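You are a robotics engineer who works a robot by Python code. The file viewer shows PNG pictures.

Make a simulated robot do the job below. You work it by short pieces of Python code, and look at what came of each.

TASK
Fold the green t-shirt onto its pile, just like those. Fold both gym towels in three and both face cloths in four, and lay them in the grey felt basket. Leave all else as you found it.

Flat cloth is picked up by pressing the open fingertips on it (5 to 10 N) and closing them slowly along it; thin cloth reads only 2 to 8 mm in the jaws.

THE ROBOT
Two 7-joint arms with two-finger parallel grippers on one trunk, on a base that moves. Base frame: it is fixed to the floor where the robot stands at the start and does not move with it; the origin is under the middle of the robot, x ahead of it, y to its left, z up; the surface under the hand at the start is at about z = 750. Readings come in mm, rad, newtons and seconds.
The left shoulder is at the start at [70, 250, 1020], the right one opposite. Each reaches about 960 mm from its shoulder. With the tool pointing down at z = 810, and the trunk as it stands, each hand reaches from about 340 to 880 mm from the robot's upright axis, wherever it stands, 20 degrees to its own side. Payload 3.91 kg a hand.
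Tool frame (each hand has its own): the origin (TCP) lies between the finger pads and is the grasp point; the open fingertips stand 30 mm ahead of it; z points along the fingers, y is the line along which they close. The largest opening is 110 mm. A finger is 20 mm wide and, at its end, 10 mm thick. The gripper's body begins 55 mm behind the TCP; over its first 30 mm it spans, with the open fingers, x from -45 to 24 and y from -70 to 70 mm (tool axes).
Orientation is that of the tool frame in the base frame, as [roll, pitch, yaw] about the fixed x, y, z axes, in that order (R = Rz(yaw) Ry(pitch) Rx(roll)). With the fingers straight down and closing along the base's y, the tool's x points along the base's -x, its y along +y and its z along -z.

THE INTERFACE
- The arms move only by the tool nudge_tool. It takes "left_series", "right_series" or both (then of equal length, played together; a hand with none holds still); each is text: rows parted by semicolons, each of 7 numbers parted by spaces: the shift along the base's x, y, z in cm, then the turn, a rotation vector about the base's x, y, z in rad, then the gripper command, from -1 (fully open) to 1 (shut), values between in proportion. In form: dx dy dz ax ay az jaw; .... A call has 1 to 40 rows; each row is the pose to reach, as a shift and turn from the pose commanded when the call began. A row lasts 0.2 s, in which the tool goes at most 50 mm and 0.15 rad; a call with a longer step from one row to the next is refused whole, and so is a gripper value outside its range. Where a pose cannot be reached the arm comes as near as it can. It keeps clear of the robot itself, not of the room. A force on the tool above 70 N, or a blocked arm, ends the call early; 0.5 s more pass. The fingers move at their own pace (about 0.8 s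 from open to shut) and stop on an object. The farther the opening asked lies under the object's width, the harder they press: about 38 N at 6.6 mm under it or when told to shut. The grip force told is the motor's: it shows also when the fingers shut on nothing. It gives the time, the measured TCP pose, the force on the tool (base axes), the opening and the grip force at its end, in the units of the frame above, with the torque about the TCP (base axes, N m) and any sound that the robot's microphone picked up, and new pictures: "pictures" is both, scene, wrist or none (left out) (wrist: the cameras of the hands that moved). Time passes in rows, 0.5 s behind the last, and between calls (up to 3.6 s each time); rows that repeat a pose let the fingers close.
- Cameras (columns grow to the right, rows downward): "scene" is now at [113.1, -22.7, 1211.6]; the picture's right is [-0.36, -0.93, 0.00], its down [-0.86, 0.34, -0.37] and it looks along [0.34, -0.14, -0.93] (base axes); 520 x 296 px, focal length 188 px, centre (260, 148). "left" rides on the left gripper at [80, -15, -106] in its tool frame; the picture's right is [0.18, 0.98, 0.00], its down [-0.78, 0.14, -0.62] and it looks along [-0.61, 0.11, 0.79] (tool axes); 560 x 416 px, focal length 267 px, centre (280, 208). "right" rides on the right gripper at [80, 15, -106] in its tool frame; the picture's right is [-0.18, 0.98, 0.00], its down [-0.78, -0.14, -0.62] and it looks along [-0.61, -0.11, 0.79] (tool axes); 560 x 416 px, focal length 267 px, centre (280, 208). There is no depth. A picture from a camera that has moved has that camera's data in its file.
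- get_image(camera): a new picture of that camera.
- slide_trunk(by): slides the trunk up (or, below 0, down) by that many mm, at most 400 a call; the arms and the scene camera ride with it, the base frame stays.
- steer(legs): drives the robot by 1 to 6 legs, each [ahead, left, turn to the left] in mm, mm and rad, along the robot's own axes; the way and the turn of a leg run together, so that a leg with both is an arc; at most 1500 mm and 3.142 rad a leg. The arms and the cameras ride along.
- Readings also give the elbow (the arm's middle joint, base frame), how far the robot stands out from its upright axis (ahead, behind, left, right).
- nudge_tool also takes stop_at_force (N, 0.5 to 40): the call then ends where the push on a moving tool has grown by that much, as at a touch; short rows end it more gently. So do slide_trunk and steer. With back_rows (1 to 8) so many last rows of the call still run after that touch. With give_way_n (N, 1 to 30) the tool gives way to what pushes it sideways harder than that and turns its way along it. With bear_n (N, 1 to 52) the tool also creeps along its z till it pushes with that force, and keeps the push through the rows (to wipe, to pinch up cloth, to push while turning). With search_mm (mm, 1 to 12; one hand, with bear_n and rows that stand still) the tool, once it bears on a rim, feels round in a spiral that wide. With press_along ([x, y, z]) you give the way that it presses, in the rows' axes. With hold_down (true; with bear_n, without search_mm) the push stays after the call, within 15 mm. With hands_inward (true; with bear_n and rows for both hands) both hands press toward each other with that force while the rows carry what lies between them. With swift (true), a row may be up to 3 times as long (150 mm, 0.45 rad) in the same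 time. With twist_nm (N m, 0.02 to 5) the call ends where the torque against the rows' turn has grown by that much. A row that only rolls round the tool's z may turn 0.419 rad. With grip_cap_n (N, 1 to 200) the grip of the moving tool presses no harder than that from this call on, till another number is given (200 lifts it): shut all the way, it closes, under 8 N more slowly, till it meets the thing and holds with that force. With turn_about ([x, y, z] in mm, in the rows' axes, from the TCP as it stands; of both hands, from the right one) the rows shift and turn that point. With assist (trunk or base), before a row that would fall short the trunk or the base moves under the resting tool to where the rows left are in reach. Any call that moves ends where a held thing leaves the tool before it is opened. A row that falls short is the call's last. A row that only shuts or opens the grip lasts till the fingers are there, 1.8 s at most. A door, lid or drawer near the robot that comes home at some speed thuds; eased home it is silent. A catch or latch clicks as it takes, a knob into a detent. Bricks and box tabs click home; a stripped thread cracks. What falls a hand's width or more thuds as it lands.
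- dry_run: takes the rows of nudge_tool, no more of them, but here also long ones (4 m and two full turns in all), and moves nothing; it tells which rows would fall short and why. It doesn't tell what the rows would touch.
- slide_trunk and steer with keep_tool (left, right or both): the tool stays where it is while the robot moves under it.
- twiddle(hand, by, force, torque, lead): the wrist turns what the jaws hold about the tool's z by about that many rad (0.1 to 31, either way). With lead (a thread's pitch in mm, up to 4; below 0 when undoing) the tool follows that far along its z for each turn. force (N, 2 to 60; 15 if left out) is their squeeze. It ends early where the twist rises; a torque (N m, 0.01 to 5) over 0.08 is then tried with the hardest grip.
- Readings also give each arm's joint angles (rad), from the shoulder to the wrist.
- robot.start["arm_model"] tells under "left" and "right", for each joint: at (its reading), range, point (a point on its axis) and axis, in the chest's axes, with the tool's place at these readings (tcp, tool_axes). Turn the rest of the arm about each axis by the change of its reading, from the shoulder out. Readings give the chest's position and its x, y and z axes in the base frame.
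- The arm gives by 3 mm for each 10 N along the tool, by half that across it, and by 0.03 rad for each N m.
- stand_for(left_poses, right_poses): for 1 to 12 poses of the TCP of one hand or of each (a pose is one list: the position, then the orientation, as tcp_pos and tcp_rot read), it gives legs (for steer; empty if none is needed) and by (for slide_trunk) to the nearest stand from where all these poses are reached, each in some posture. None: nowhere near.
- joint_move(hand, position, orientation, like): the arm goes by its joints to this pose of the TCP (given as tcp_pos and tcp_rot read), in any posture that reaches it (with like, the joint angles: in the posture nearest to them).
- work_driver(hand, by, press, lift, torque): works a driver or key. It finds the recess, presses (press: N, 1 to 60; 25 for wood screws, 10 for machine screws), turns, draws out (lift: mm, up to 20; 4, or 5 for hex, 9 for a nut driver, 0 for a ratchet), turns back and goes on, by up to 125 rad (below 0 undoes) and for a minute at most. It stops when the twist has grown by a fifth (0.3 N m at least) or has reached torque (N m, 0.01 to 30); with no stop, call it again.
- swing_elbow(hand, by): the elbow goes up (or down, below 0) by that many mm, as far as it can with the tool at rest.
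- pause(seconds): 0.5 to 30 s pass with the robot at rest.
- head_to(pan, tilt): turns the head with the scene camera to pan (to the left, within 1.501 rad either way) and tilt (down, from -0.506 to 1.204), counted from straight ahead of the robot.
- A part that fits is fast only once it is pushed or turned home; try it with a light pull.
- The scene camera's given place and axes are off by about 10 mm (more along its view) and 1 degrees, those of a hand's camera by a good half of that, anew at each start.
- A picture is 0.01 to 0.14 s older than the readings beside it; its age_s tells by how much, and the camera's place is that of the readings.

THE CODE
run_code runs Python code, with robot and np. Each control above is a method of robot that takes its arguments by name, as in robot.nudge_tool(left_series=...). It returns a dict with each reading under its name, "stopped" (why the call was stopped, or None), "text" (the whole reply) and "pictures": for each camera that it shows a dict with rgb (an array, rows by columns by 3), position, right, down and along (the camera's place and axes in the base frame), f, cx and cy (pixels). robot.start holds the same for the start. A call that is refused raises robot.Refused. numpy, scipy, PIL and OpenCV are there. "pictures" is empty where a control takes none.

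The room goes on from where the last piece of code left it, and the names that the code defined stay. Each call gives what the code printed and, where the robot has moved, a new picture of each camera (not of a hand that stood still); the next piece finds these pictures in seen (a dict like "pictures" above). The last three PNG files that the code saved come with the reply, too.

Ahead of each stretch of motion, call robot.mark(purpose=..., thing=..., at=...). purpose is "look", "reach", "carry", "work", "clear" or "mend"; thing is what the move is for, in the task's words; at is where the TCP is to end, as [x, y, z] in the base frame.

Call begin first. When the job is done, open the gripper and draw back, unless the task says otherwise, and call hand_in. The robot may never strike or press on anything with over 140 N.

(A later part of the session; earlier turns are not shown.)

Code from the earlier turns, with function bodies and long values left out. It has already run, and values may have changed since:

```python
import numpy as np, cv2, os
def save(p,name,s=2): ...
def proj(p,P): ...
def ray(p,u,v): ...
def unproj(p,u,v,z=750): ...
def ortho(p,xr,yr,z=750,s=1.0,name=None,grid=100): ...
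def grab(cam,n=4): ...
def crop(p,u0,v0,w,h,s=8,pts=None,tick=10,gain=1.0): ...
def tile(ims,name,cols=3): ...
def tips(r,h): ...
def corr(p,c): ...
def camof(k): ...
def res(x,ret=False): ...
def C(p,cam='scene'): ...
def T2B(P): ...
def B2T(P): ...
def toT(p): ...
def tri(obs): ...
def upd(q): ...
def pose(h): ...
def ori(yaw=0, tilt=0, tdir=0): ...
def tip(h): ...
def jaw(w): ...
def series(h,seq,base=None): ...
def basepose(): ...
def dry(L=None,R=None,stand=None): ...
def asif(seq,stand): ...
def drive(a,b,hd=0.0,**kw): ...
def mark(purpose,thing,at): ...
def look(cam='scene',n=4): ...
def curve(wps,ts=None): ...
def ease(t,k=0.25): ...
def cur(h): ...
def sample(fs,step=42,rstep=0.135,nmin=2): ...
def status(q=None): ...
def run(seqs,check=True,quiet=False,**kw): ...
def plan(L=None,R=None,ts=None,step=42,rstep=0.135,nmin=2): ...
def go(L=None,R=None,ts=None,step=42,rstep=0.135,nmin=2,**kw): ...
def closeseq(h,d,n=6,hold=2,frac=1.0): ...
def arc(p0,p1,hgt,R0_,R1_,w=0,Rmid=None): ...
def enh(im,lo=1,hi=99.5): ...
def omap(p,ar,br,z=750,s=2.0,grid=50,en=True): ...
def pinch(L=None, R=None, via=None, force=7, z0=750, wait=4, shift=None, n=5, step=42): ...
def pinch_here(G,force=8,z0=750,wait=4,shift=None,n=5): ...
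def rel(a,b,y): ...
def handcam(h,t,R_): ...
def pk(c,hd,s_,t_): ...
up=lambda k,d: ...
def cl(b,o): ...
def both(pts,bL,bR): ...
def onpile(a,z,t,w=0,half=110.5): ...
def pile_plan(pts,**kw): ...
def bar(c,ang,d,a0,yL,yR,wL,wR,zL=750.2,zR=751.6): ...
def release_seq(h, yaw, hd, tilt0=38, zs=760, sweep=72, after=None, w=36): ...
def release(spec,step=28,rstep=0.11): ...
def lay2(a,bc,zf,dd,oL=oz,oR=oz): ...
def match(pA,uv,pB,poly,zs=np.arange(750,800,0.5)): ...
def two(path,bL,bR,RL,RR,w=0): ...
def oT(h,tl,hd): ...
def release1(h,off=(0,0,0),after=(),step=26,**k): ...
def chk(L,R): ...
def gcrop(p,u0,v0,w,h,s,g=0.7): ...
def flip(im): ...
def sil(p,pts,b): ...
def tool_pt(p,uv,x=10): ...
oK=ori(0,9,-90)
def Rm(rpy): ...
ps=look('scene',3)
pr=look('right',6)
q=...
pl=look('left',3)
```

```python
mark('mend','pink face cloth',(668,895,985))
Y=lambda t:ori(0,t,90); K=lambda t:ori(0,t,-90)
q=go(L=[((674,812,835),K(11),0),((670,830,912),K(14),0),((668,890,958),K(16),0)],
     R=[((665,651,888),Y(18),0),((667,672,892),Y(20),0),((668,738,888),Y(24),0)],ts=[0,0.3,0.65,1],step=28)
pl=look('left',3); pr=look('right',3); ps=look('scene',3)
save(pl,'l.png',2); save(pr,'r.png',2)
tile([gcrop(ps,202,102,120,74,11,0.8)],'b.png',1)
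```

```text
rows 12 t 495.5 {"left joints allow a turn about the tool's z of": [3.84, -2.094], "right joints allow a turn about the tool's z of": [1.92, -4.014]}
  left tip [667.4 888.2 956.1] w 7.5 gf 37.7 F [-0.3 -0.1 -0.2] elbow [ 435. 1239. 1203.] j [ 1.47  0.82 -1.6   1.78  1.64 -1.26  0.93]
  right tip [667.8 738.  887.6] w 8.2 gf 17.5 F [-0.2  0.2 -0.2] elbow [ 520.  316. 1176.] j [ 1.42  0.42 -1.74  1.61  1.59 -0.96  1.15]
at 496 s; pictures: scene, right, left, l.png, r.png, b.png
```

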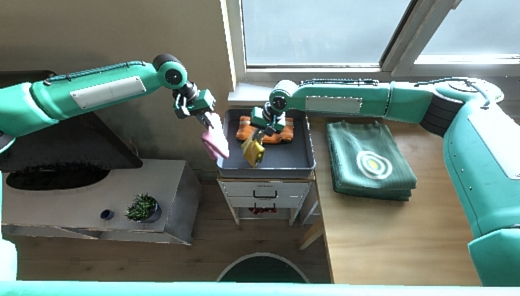

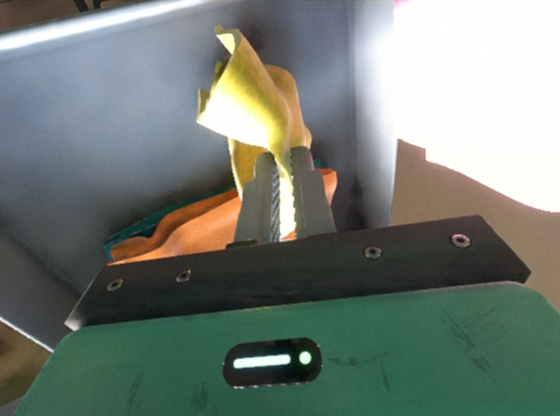

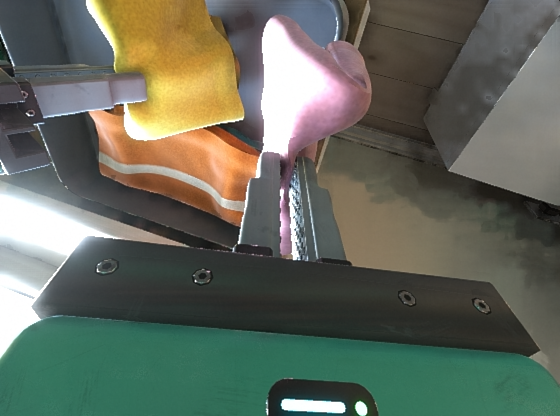

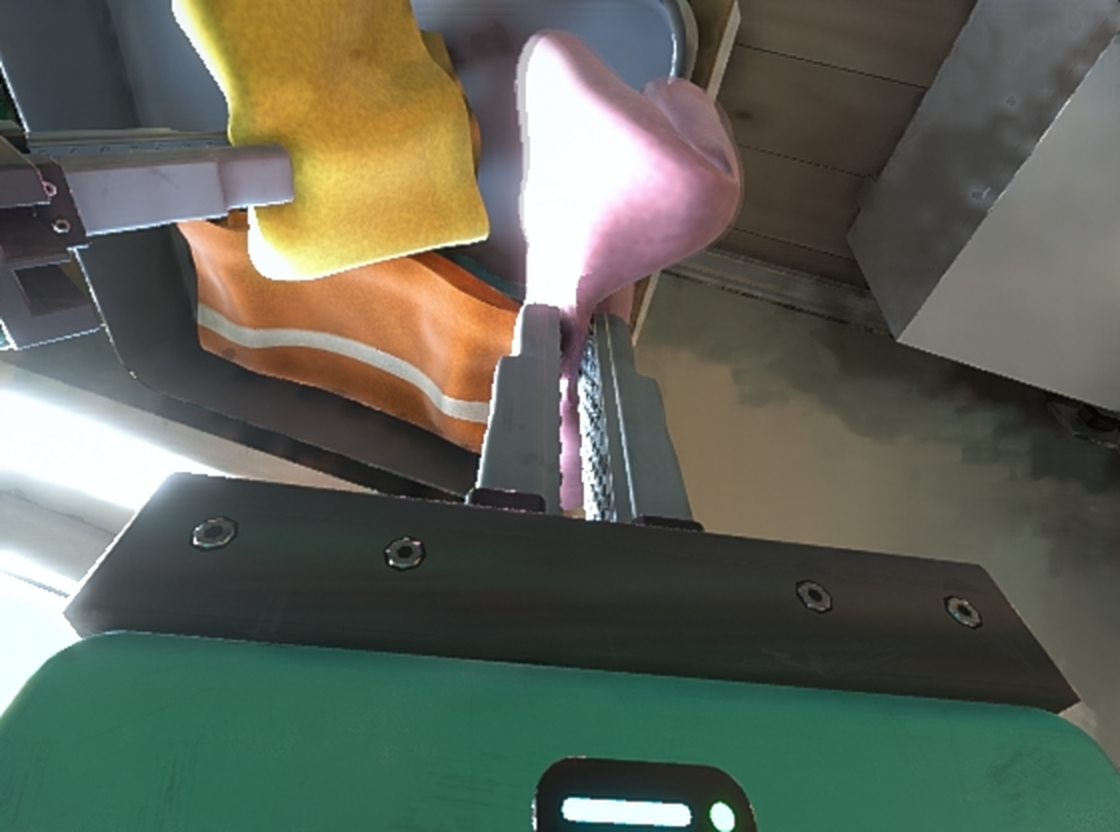

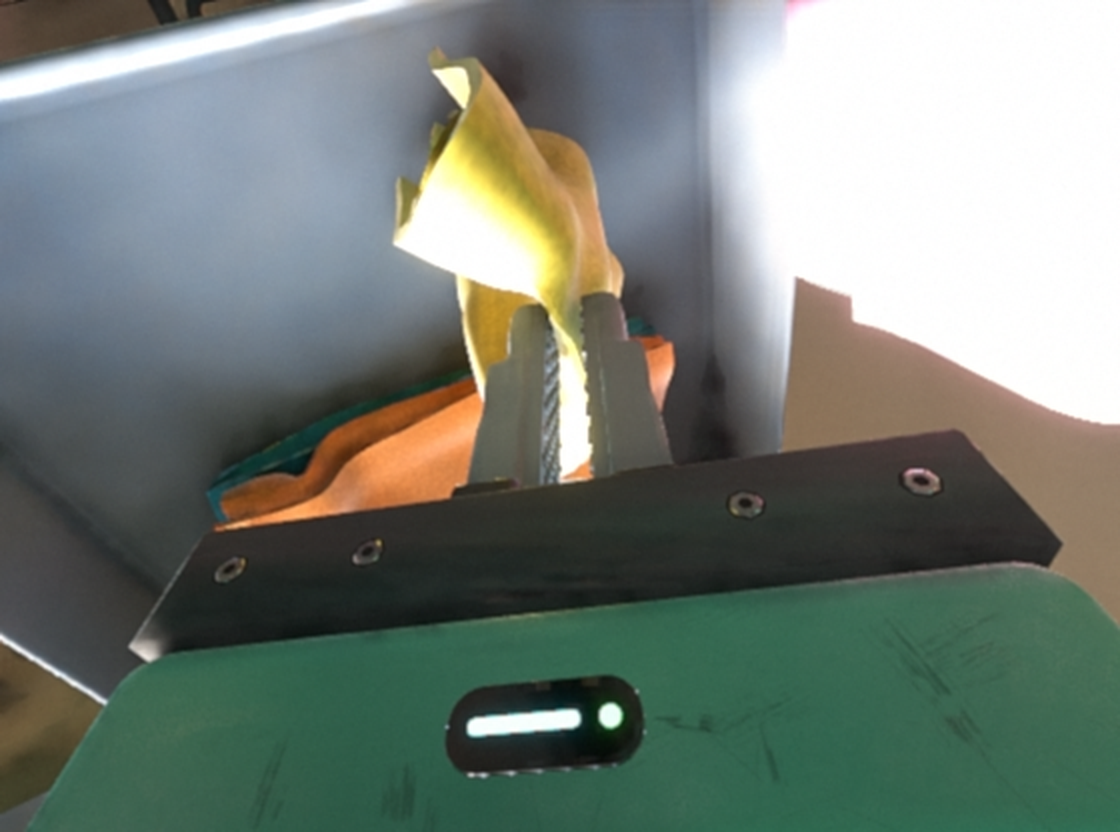

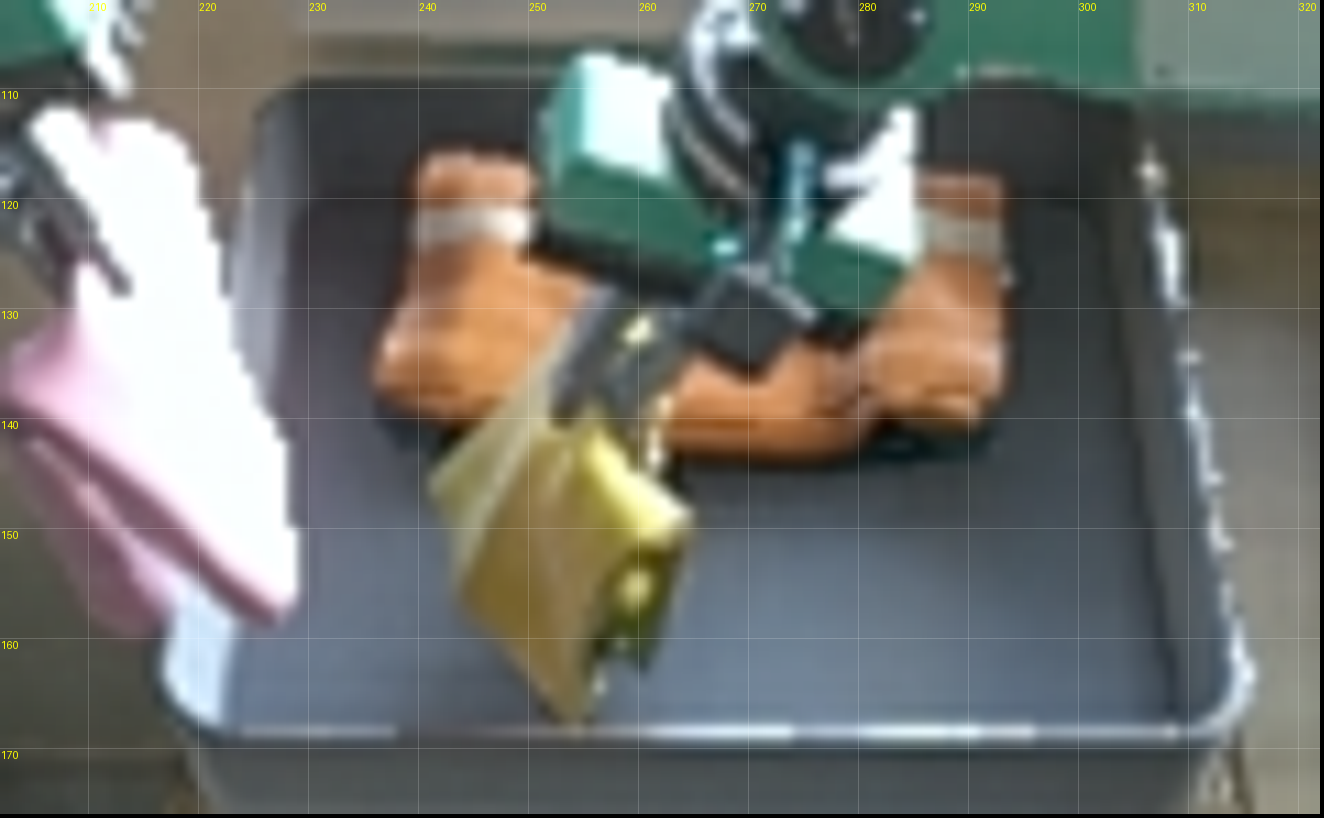

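```python
print(tri([(pr,(200,89)),(ps,(260,162.5))]))
mark('mend','yellow face cloth',(665,576,798))
q=go(R=[((668,716,852),Y(25),0),((667,660,815),Y(23),0),((666,612,786),Y(17),0),((665,582,769),Y(12),0)],step=18)
pl=look('left',3); pr=look('right',3); ps=look('scene',3)
save(pl,'l.png',2); save(pr,'r.png',2)
tile([gcrop(ps,202,102,120,74,11,0.8)],'b.png',1)
```

```text
(array([638.827, 719.847, 769.489]), [[2.0, -0.1], [0.4, 0.1]])
rows 16 t 499.7 {"right joints allow a turn about the tool's z of": [1.92, -4.014]}
  left tip [667.2 888.2 956.2] w 7.5 gf 38.1 F [-0.4 -0.3 -0.5] elbow [ 435. 1239. 1203.] j [ 1.47  0.82 -1.6   1.78  1.64 -1.26  0.93]
  right tip [665.2 583.2 770.8] w 8.2 gf 16.5 F [0.1 2.5 3.7] elbow [ 482.  253. 1146.] j [ 1.33  0.6  -1.87  1.58  1.46 -0.95  1.  ]
at 500 s; pictures: scene, right, l.png, r.png, b.png
```

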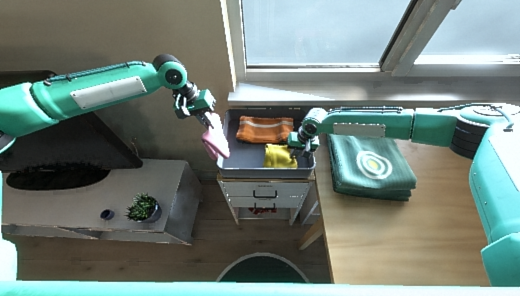

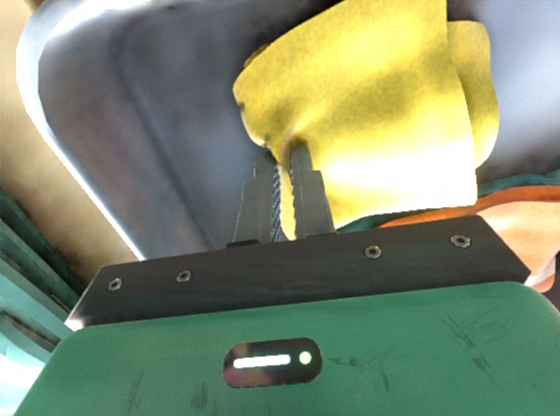

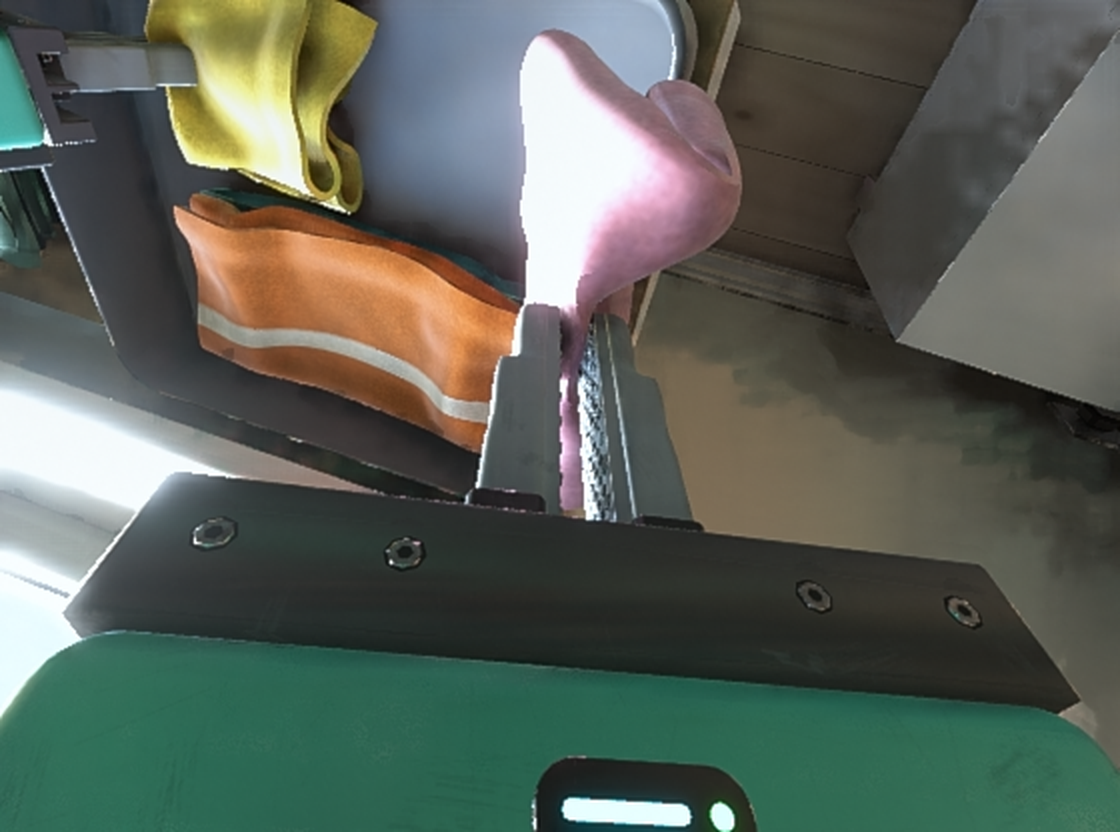

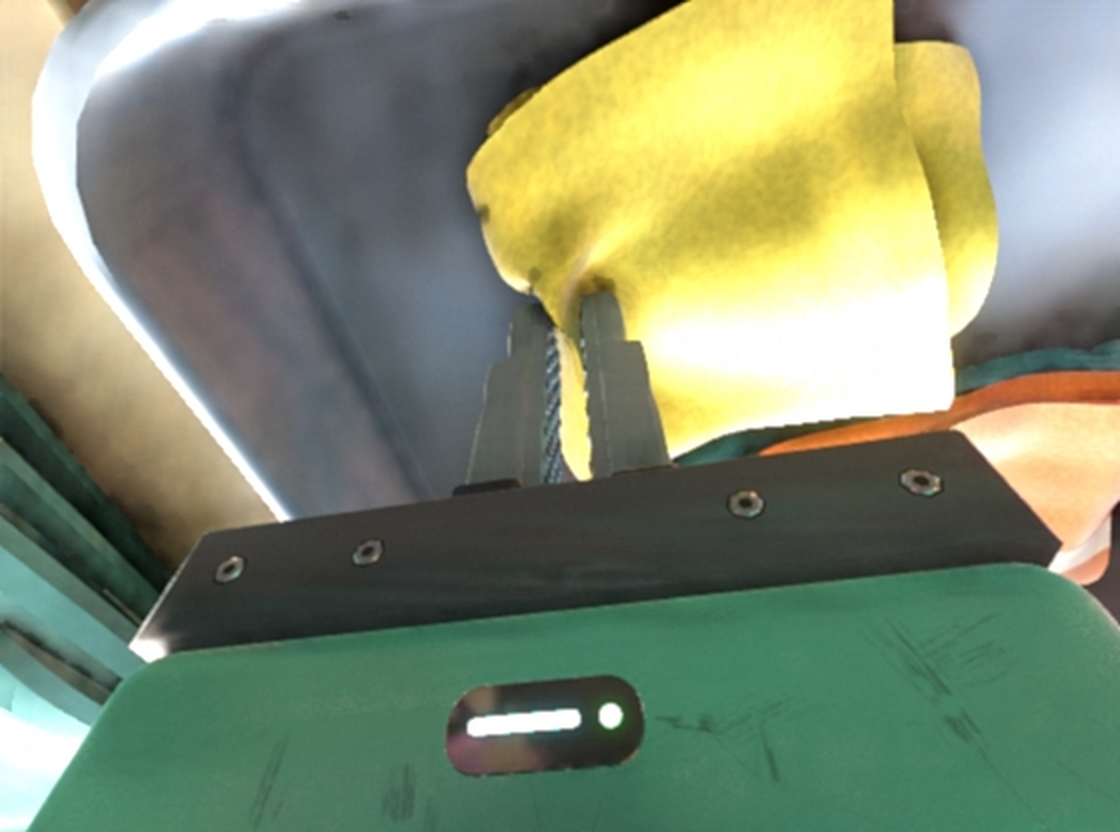

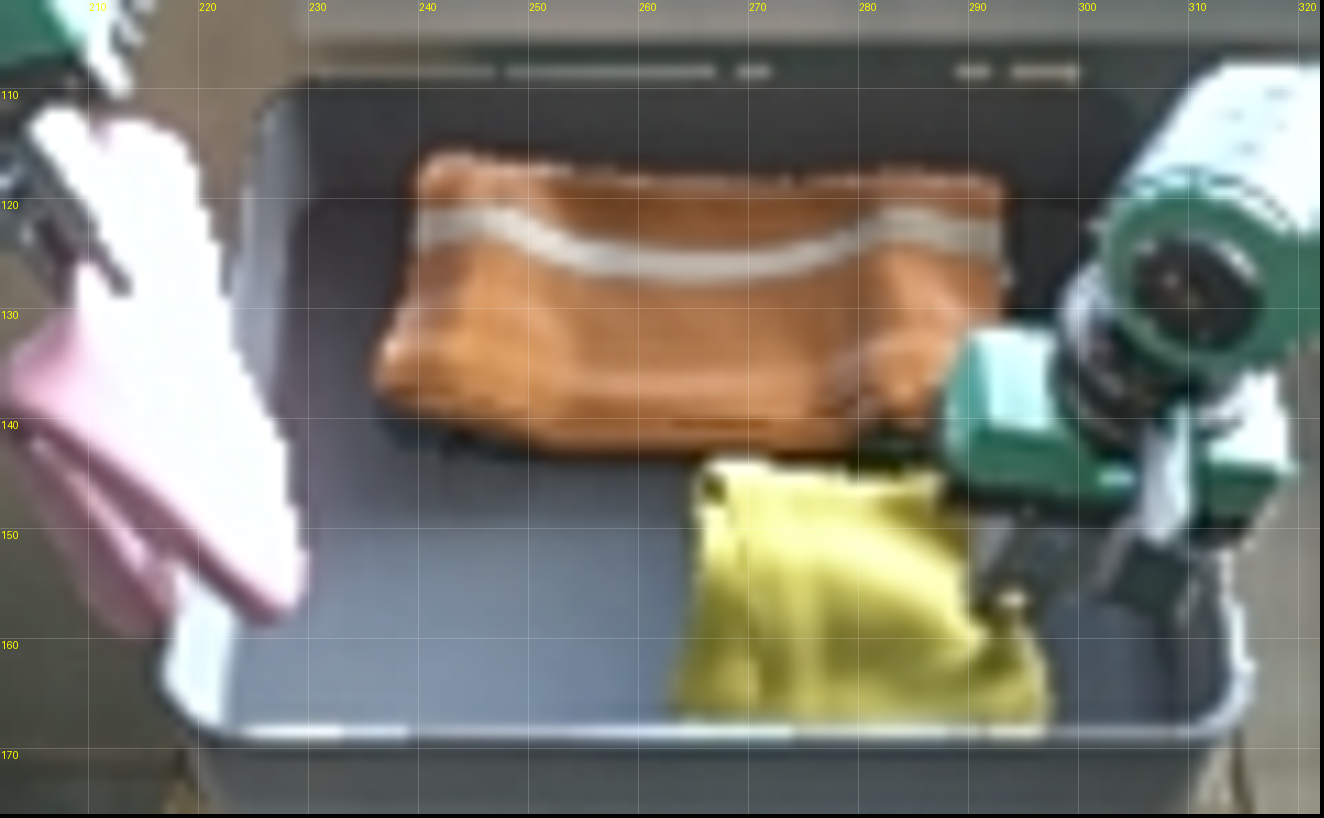

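```python
pl=look('left',8)
tile([gcrop(pl,65,0,135,115,9,0.6)],'a.png',1)
print(pl['position'],pr['position'])
print('top far',tri([(pl,(163,100)),(pr,(476,203))]))
print('2nd near corner',tri([(pl,(188,11)),(pr,(480,21))]))
```

```text
[ 592.477  909.381 1086.694] [589.902 564.959 908.05 ]
top far (array([715.546, 696.987, 795.827]), [[-0.2, 0.2], [0.1, -0.5]])
2nd near corner (array([621.832, 708.868, 753.506]), [[0.1, -1.3], [-0.5, 2.6]])
at 500 s; pictures: a.png
```

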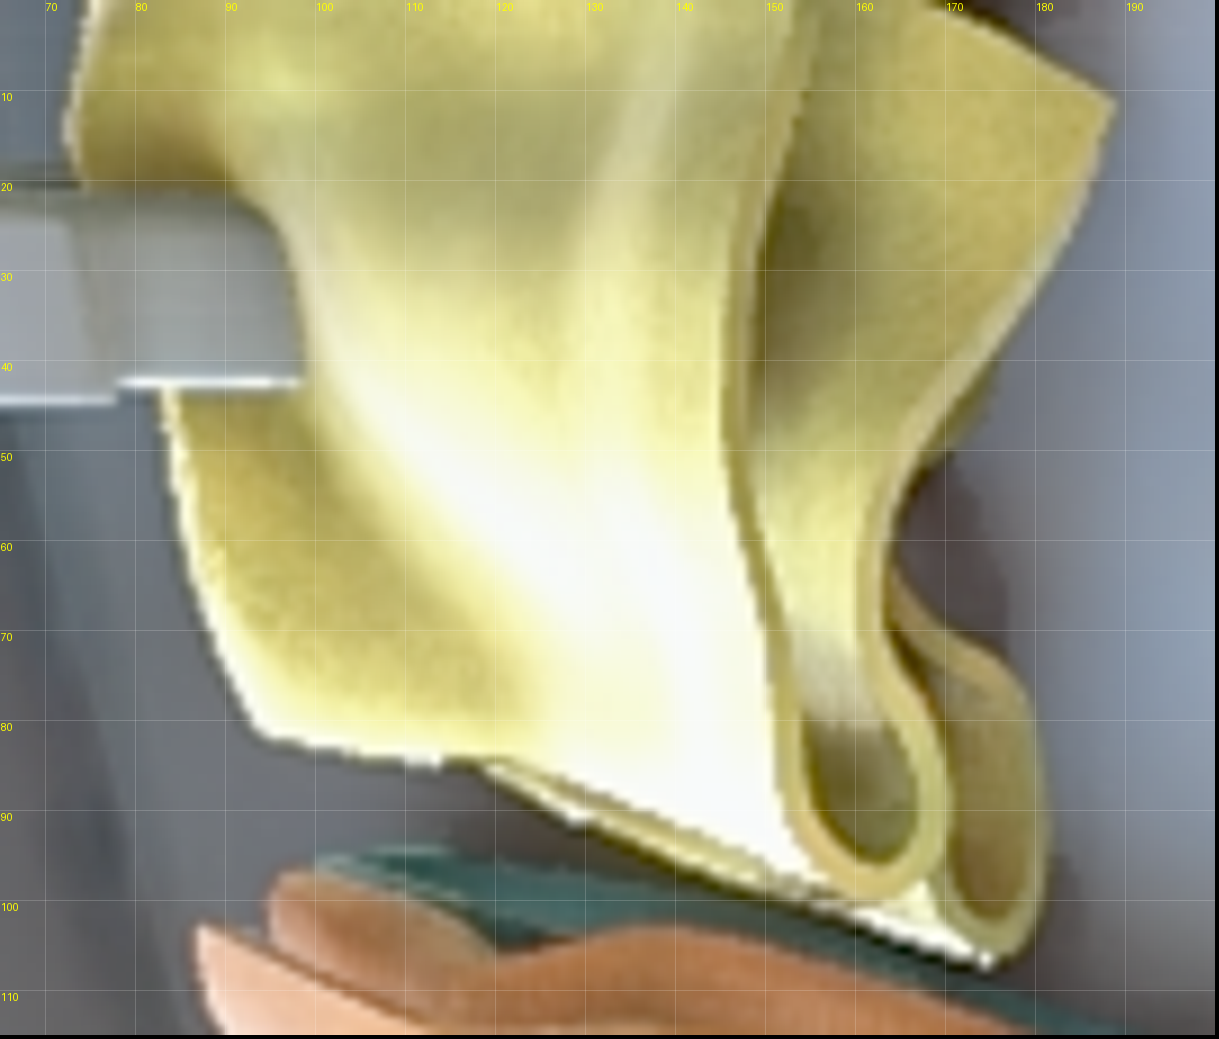

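```python
t0=tip('right'); Rr=Y(11)
rows=[(t0+[0,0,2]-Rr[:,1]*0.9*(w-8)/2+[0,0,(w-8)*0.2],Rr,w) for w in (16,26,36,38)]
mark('clear','yellow face cloth',(668,560,900))
w2=[rows[-1],((665,566,800),Y(10),38),((668,565,870),Y(10),50)]
q=run({'right':rows+sample({'right':curve(w2)},step=26)['right']})
pl=look('left',5); pr=look('right',3); ps=look('scene',3)
save(pr,'r.png',2)
tile([gcrop(pl,65,0,135,115,8,0.6)],'a.png',1)
tile([gcrop(ps,202,102,120,74,11,0.8)],'b.png',1)
```

```text
rows 9 t 501.8 {"right joints allow a turn about the tool's z of": [1.92, -4.014]}
  left tip [667.5 888.3 956.5] w 7.5 gf 37.3 F [-0.  -0.3 -0.3] elbow [ 434. 1239. 1204.] j [ 1.46  0.82 -1.6   1.78  1.64 -1.25  0.93]
  right tip [667.7 563.8 868.5] w 50.0 gf 0.0 F [-0.   0.2  0.4] elbow [ 477.  228. 1205.] j [ 1.5   0.67 -1.85  1.71  1.55 -1.1   1.04]
at 502 s; pictures: scene, right, r.png, a.png, b.png
```

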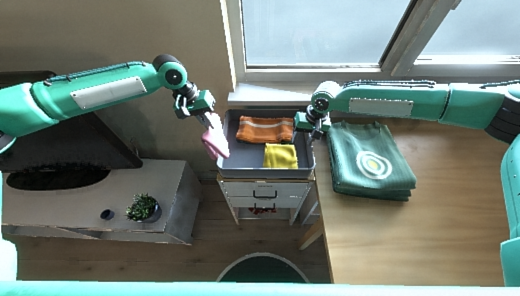

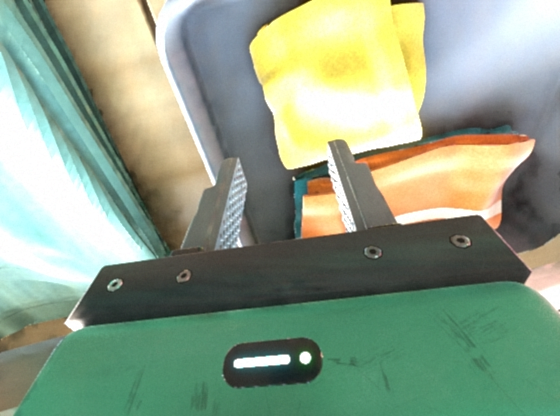

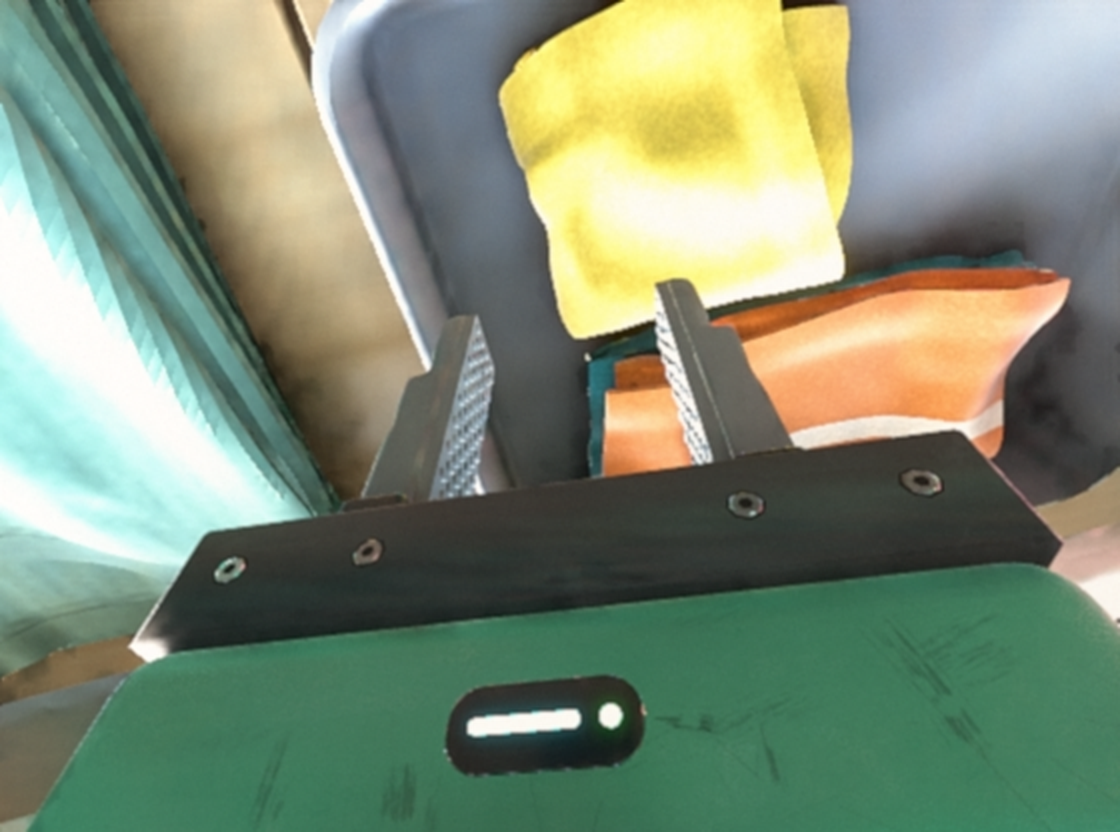

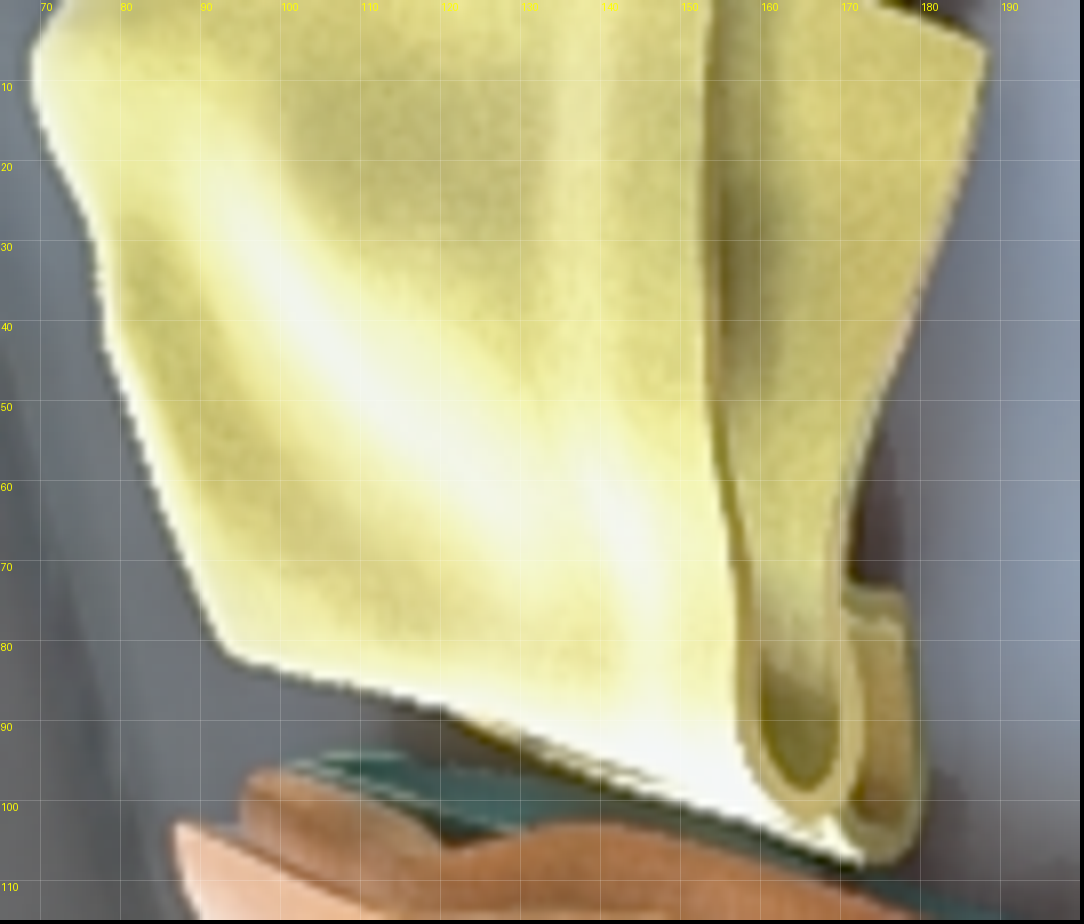

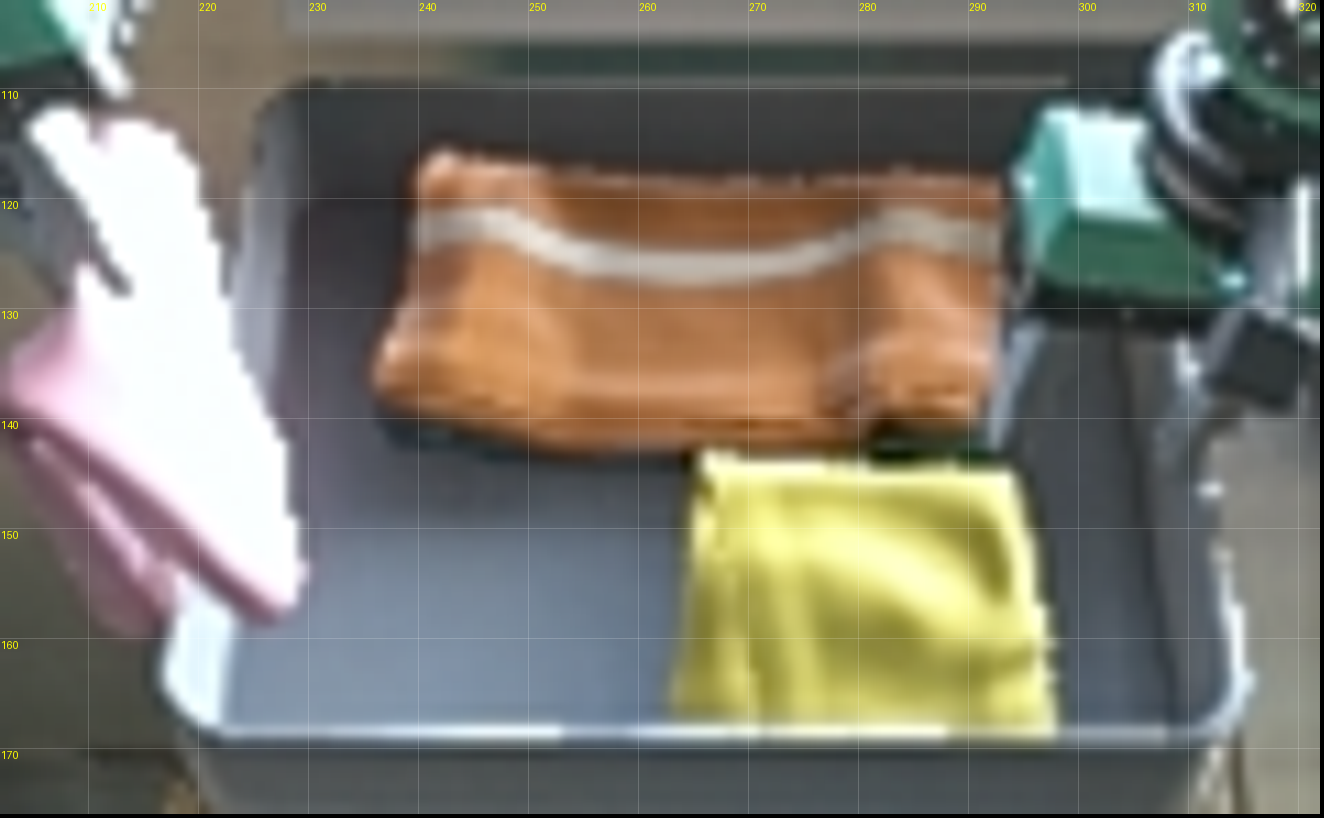

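```python
pr=look('right',8)
tile([gcrop(pr,240,0,200,180,6,1.5)],'a.png',1)
polyR=[(390,0),(394,18),(402,50),(410,80),(418,110),(422,135)]
for uv in [(153,3),(152,30),(154,55),(157,85)]: print('top',uv,match(pl,uv,pr,polyR,np.arange(750,820,.5)))
polyR2=[(424,3),(425,25),(424,55),(425,90),(419,115)]
for uv in [(188,7),(184,25),(177,45),(172,60),(170,72)]: print('2nd',uv,match(pl,uv,pr,polyR2,np.arange(750,820,.5)))
for uv in [(178,74),(180,100),(176,108)]: print('low',np.round(unproj(pl,*uv,755)))
tile([omap(p,(570,770),(520,740),z=775,s=2.7,grid=20) for p in (ps,pl,pr)],'m.png',3)
```

```text
top (153, 3) (np.float64(0.4), array([622., 677., 772.]))
top (152, 30) (np.float64(0.2), array([646., 681., 782.]))
top (154, 55) (np.float64(0.1), array([669., 686., 790.]))
top (157, 85) (np.float64(0.2), array([699., 692., 798.]))
2nd (188, 7) (np.float64(0.4), array([619., 710., 756.]))
2nd (184, 25) (np.float64(0.1), array([636., 709., 764.]))
2nd (177, 45) (np.float64(0.5), array([656., 705., 774.]))
2nd (172, 60) (np.float64(0.4), array([672., 703., 782.]))
2nd (170, 72) (np.float64(0.2), array([684., 702., 784.]))
low [693. 693. 755.]
low [726. 694. 755.]
low [739. 687. 755.]
at 502 s; pictures: a.png, m.png
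```

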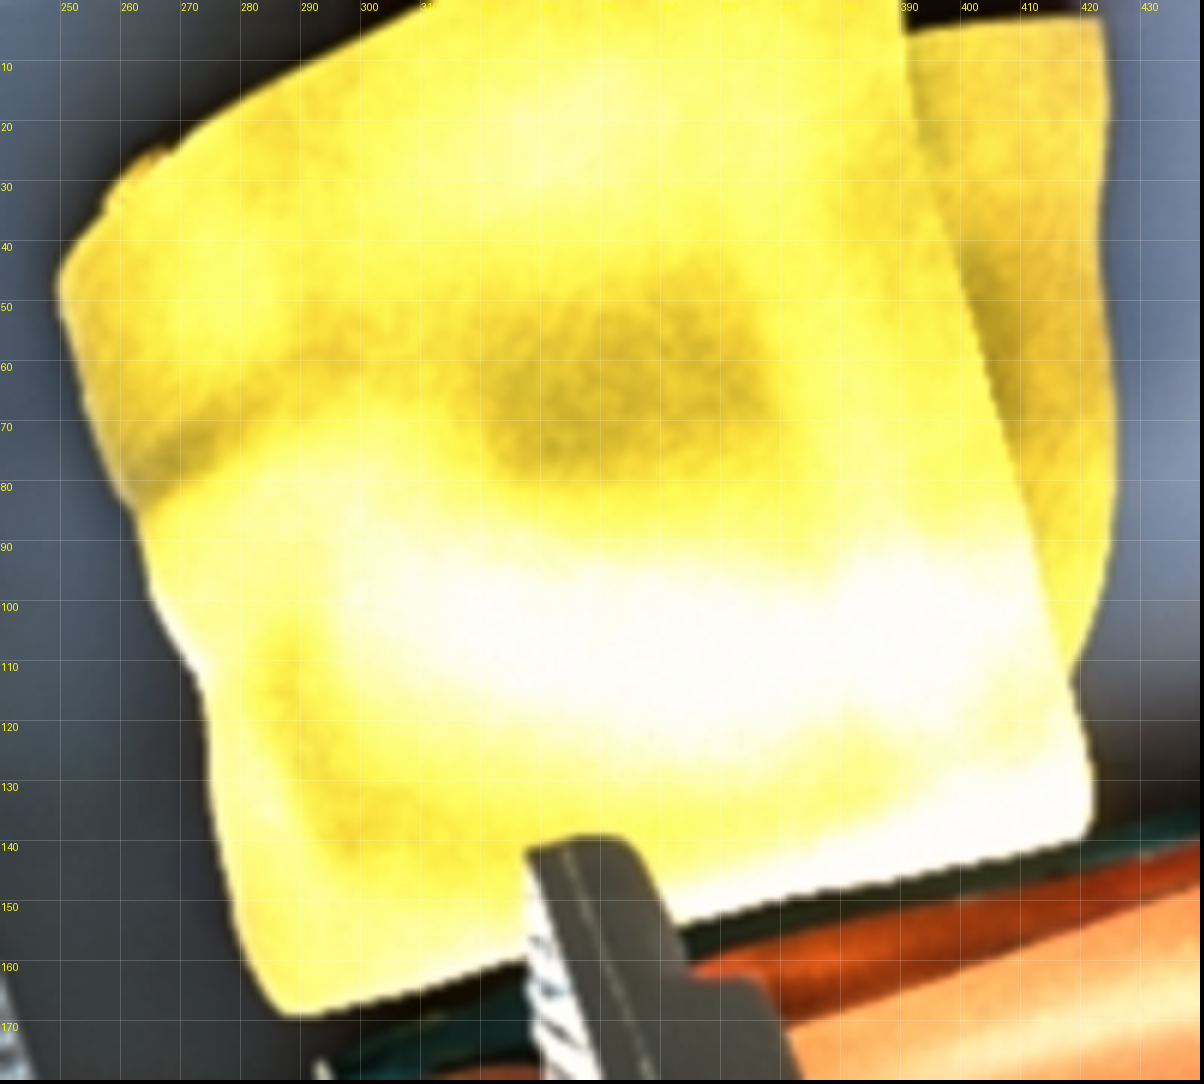

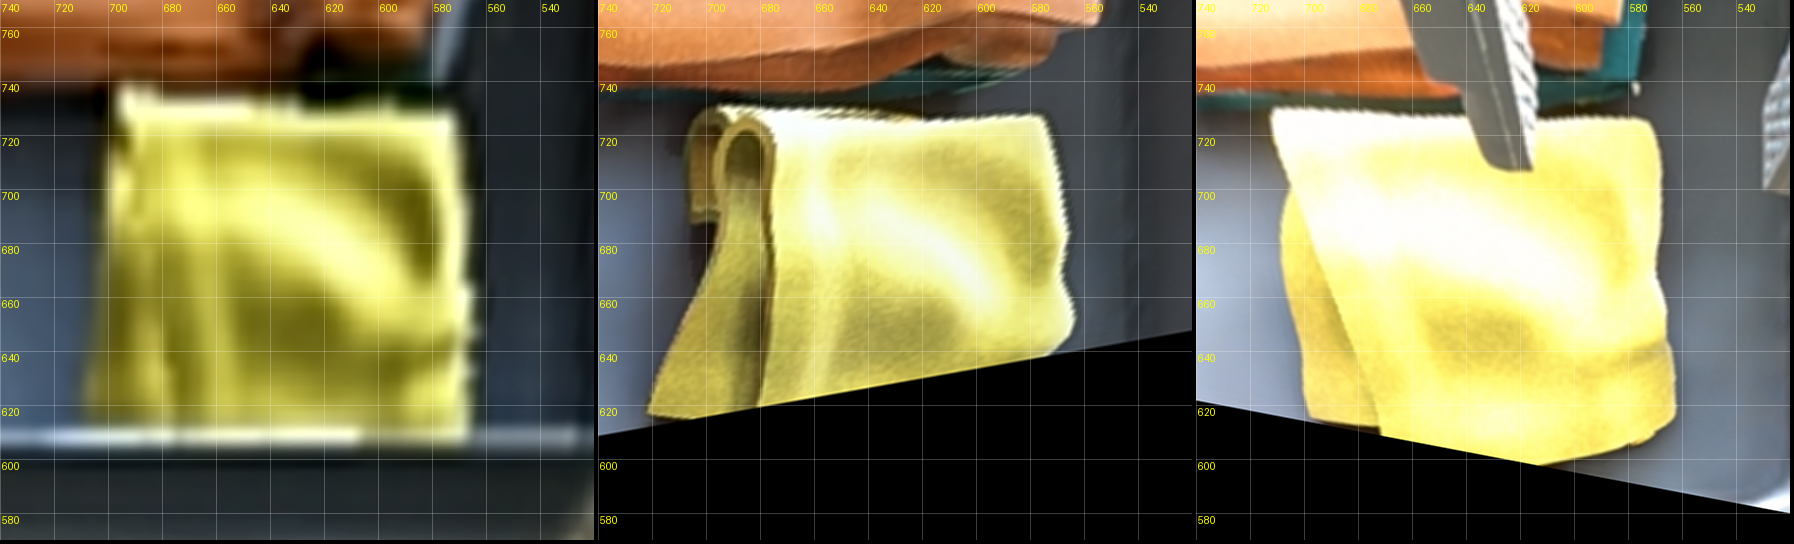

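```python
mark('mend','pink face cloth',(664,832,796))
Rw=[((660,470,905),ori(20,10,90),60)]
q=go(L=[((668,790,950),K(24),0),((668,700,935),K(34),0),((668,682,898),K(38),0)],R=Rw,step=32,quiet=True)
pl=look('left',3); pr=look('right',3); ps=look('scene',3)
status()
save(pl,'l.png',2); save(pr,'r.png',2)
tile([gcrop(ps,202,102,120,74,11,0.8)],'b.png',1)
```

```text
left tip [667.7 682.6 898.1] w 7.5 gf 38.0 F [-0.4  0.   0.1] elbow [ 488. 1141. 1122.] j [ 1.23  0.52 -1.53  1.63  1.63 -0.88  0.97]
  right tip [660.4 470.3 905.2] w 59.2 gf 0.1 F [-0.1  0.3  0.2] elbow [ 421.  164. 1224.] j [ 1.53  0.88 -1.82  1.77  1.61 -1.17  0.52]
at 506 s; pictures: scene, right, left, l.png, r.png, b.png
```

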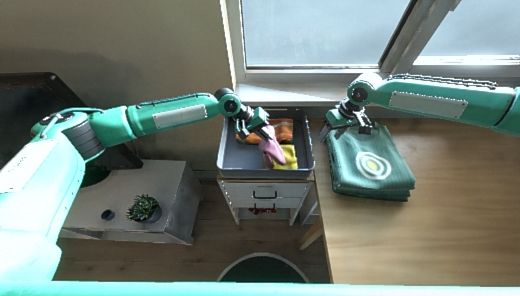

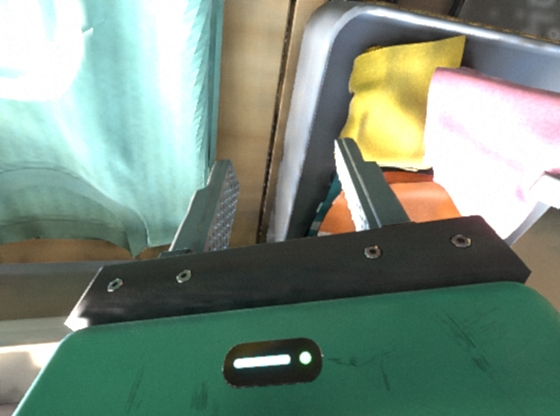

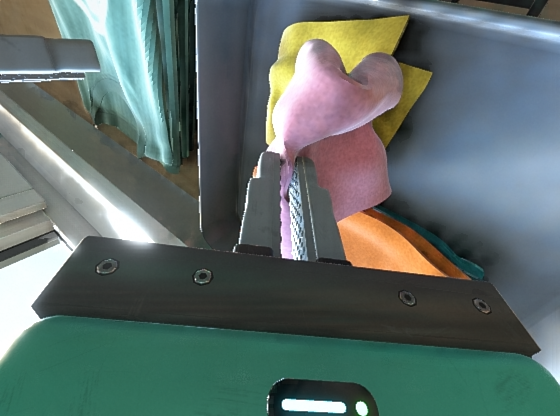

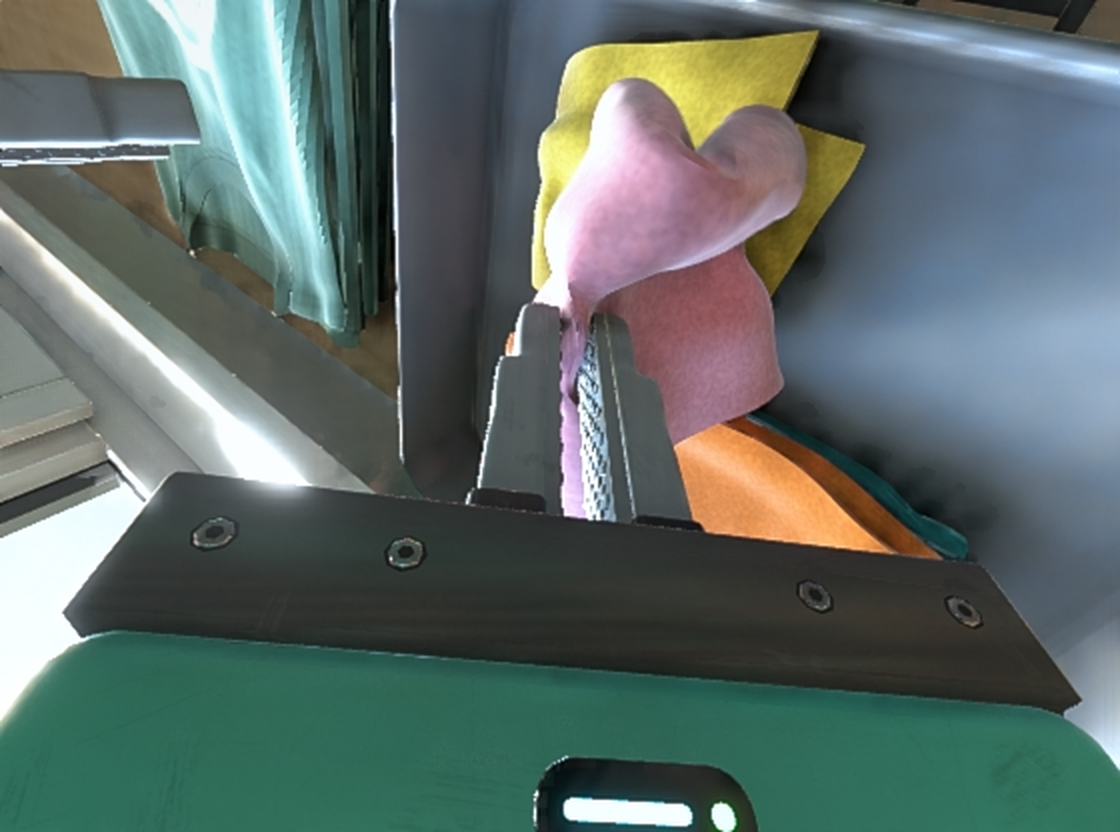

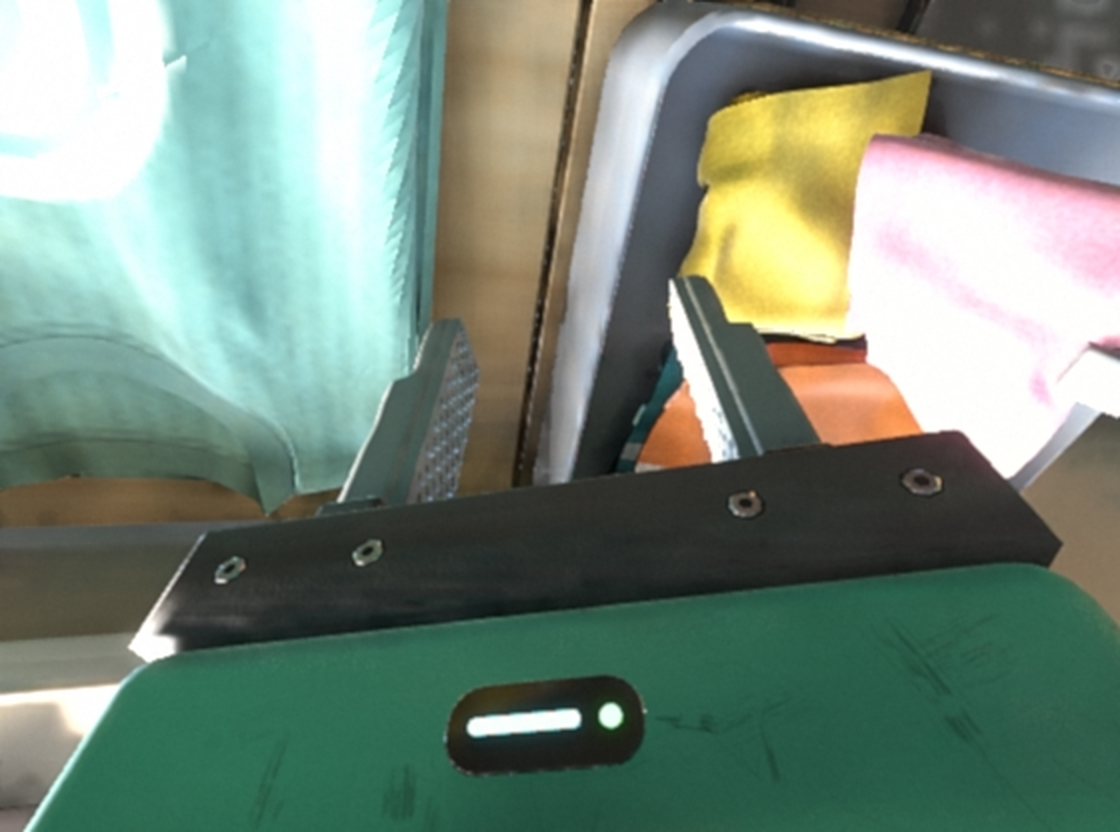

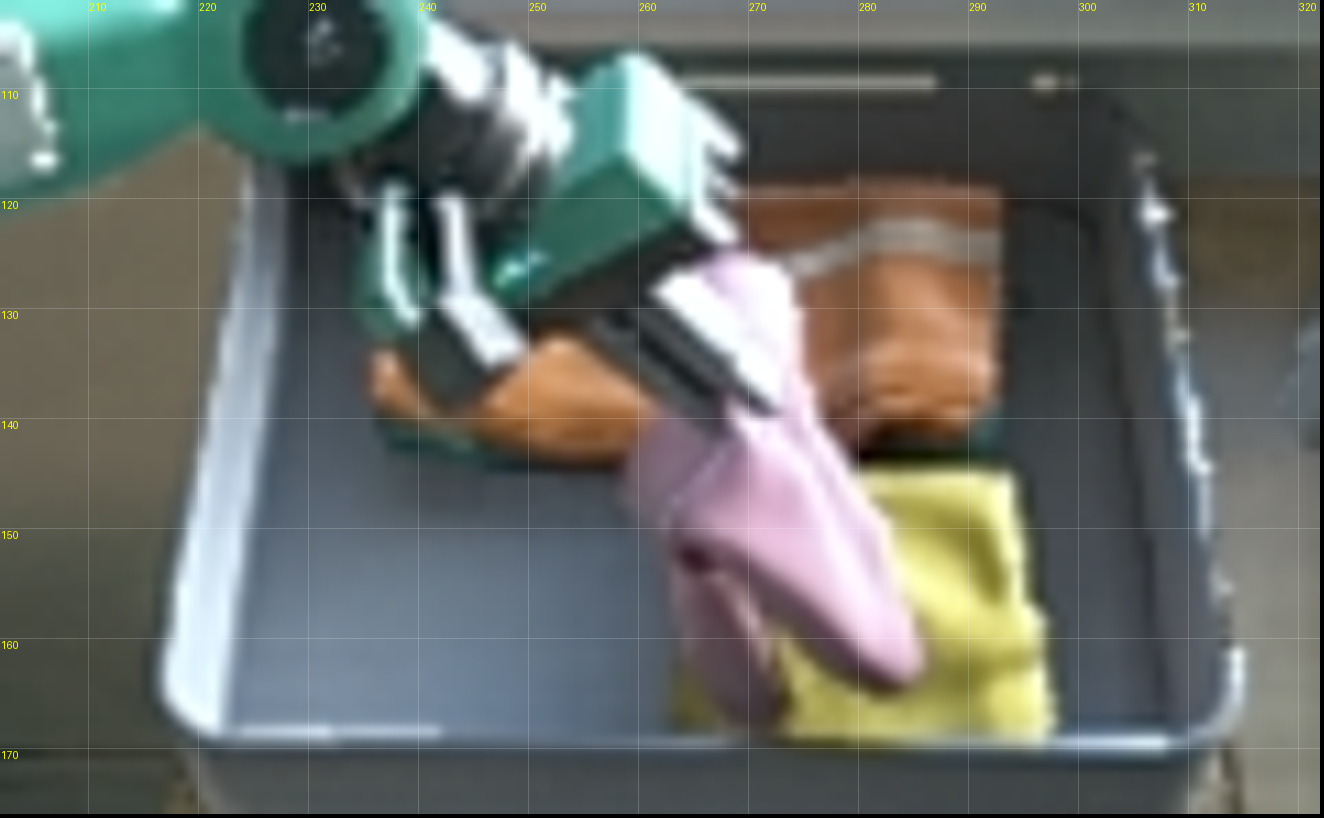

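```python
mark('mend','pink face cloth',(664,832,796))
q=go(L=[((668,710,880),K(38),0),((667,750,846),K(34),0),((666,790,806),K(25),0),((665,815,780),K(15),0),((664,826,768),K(10),0)],step=18)
pl=look('left',3); pr=look('right',3); ps=look('scene',3)
save(pl,'l.png',2); save(pr,'r.png',2)
tile([gcrop(ps,202,102,120,74,11,0.8)],'b.png',1)
```

```text
rows 14 t 509.4 {"left joints allow a turn about the tool's z of": [4.014, -1.92]}
  left tip [664.1 826.1 768.8] w 6.8 gf 38.4 F [ 0.2 -1.6  2. ] elbow [ 477. 1158. 1122.] j [ 1.24  0.56 -1.76  1.56  1.37 -1.06  1.03]
  right tip [660.2 469.8 904.8] w 59.2 gf 0.0 F [-0.3  0.4  0.2] elbow [ 421.  164. 1223.] j [ 1.53  0.88 -1.82  1.77  1.61 -1.17  0.52]
at 509 s; pictures: scene, left, l.png, r.png, b.png
```

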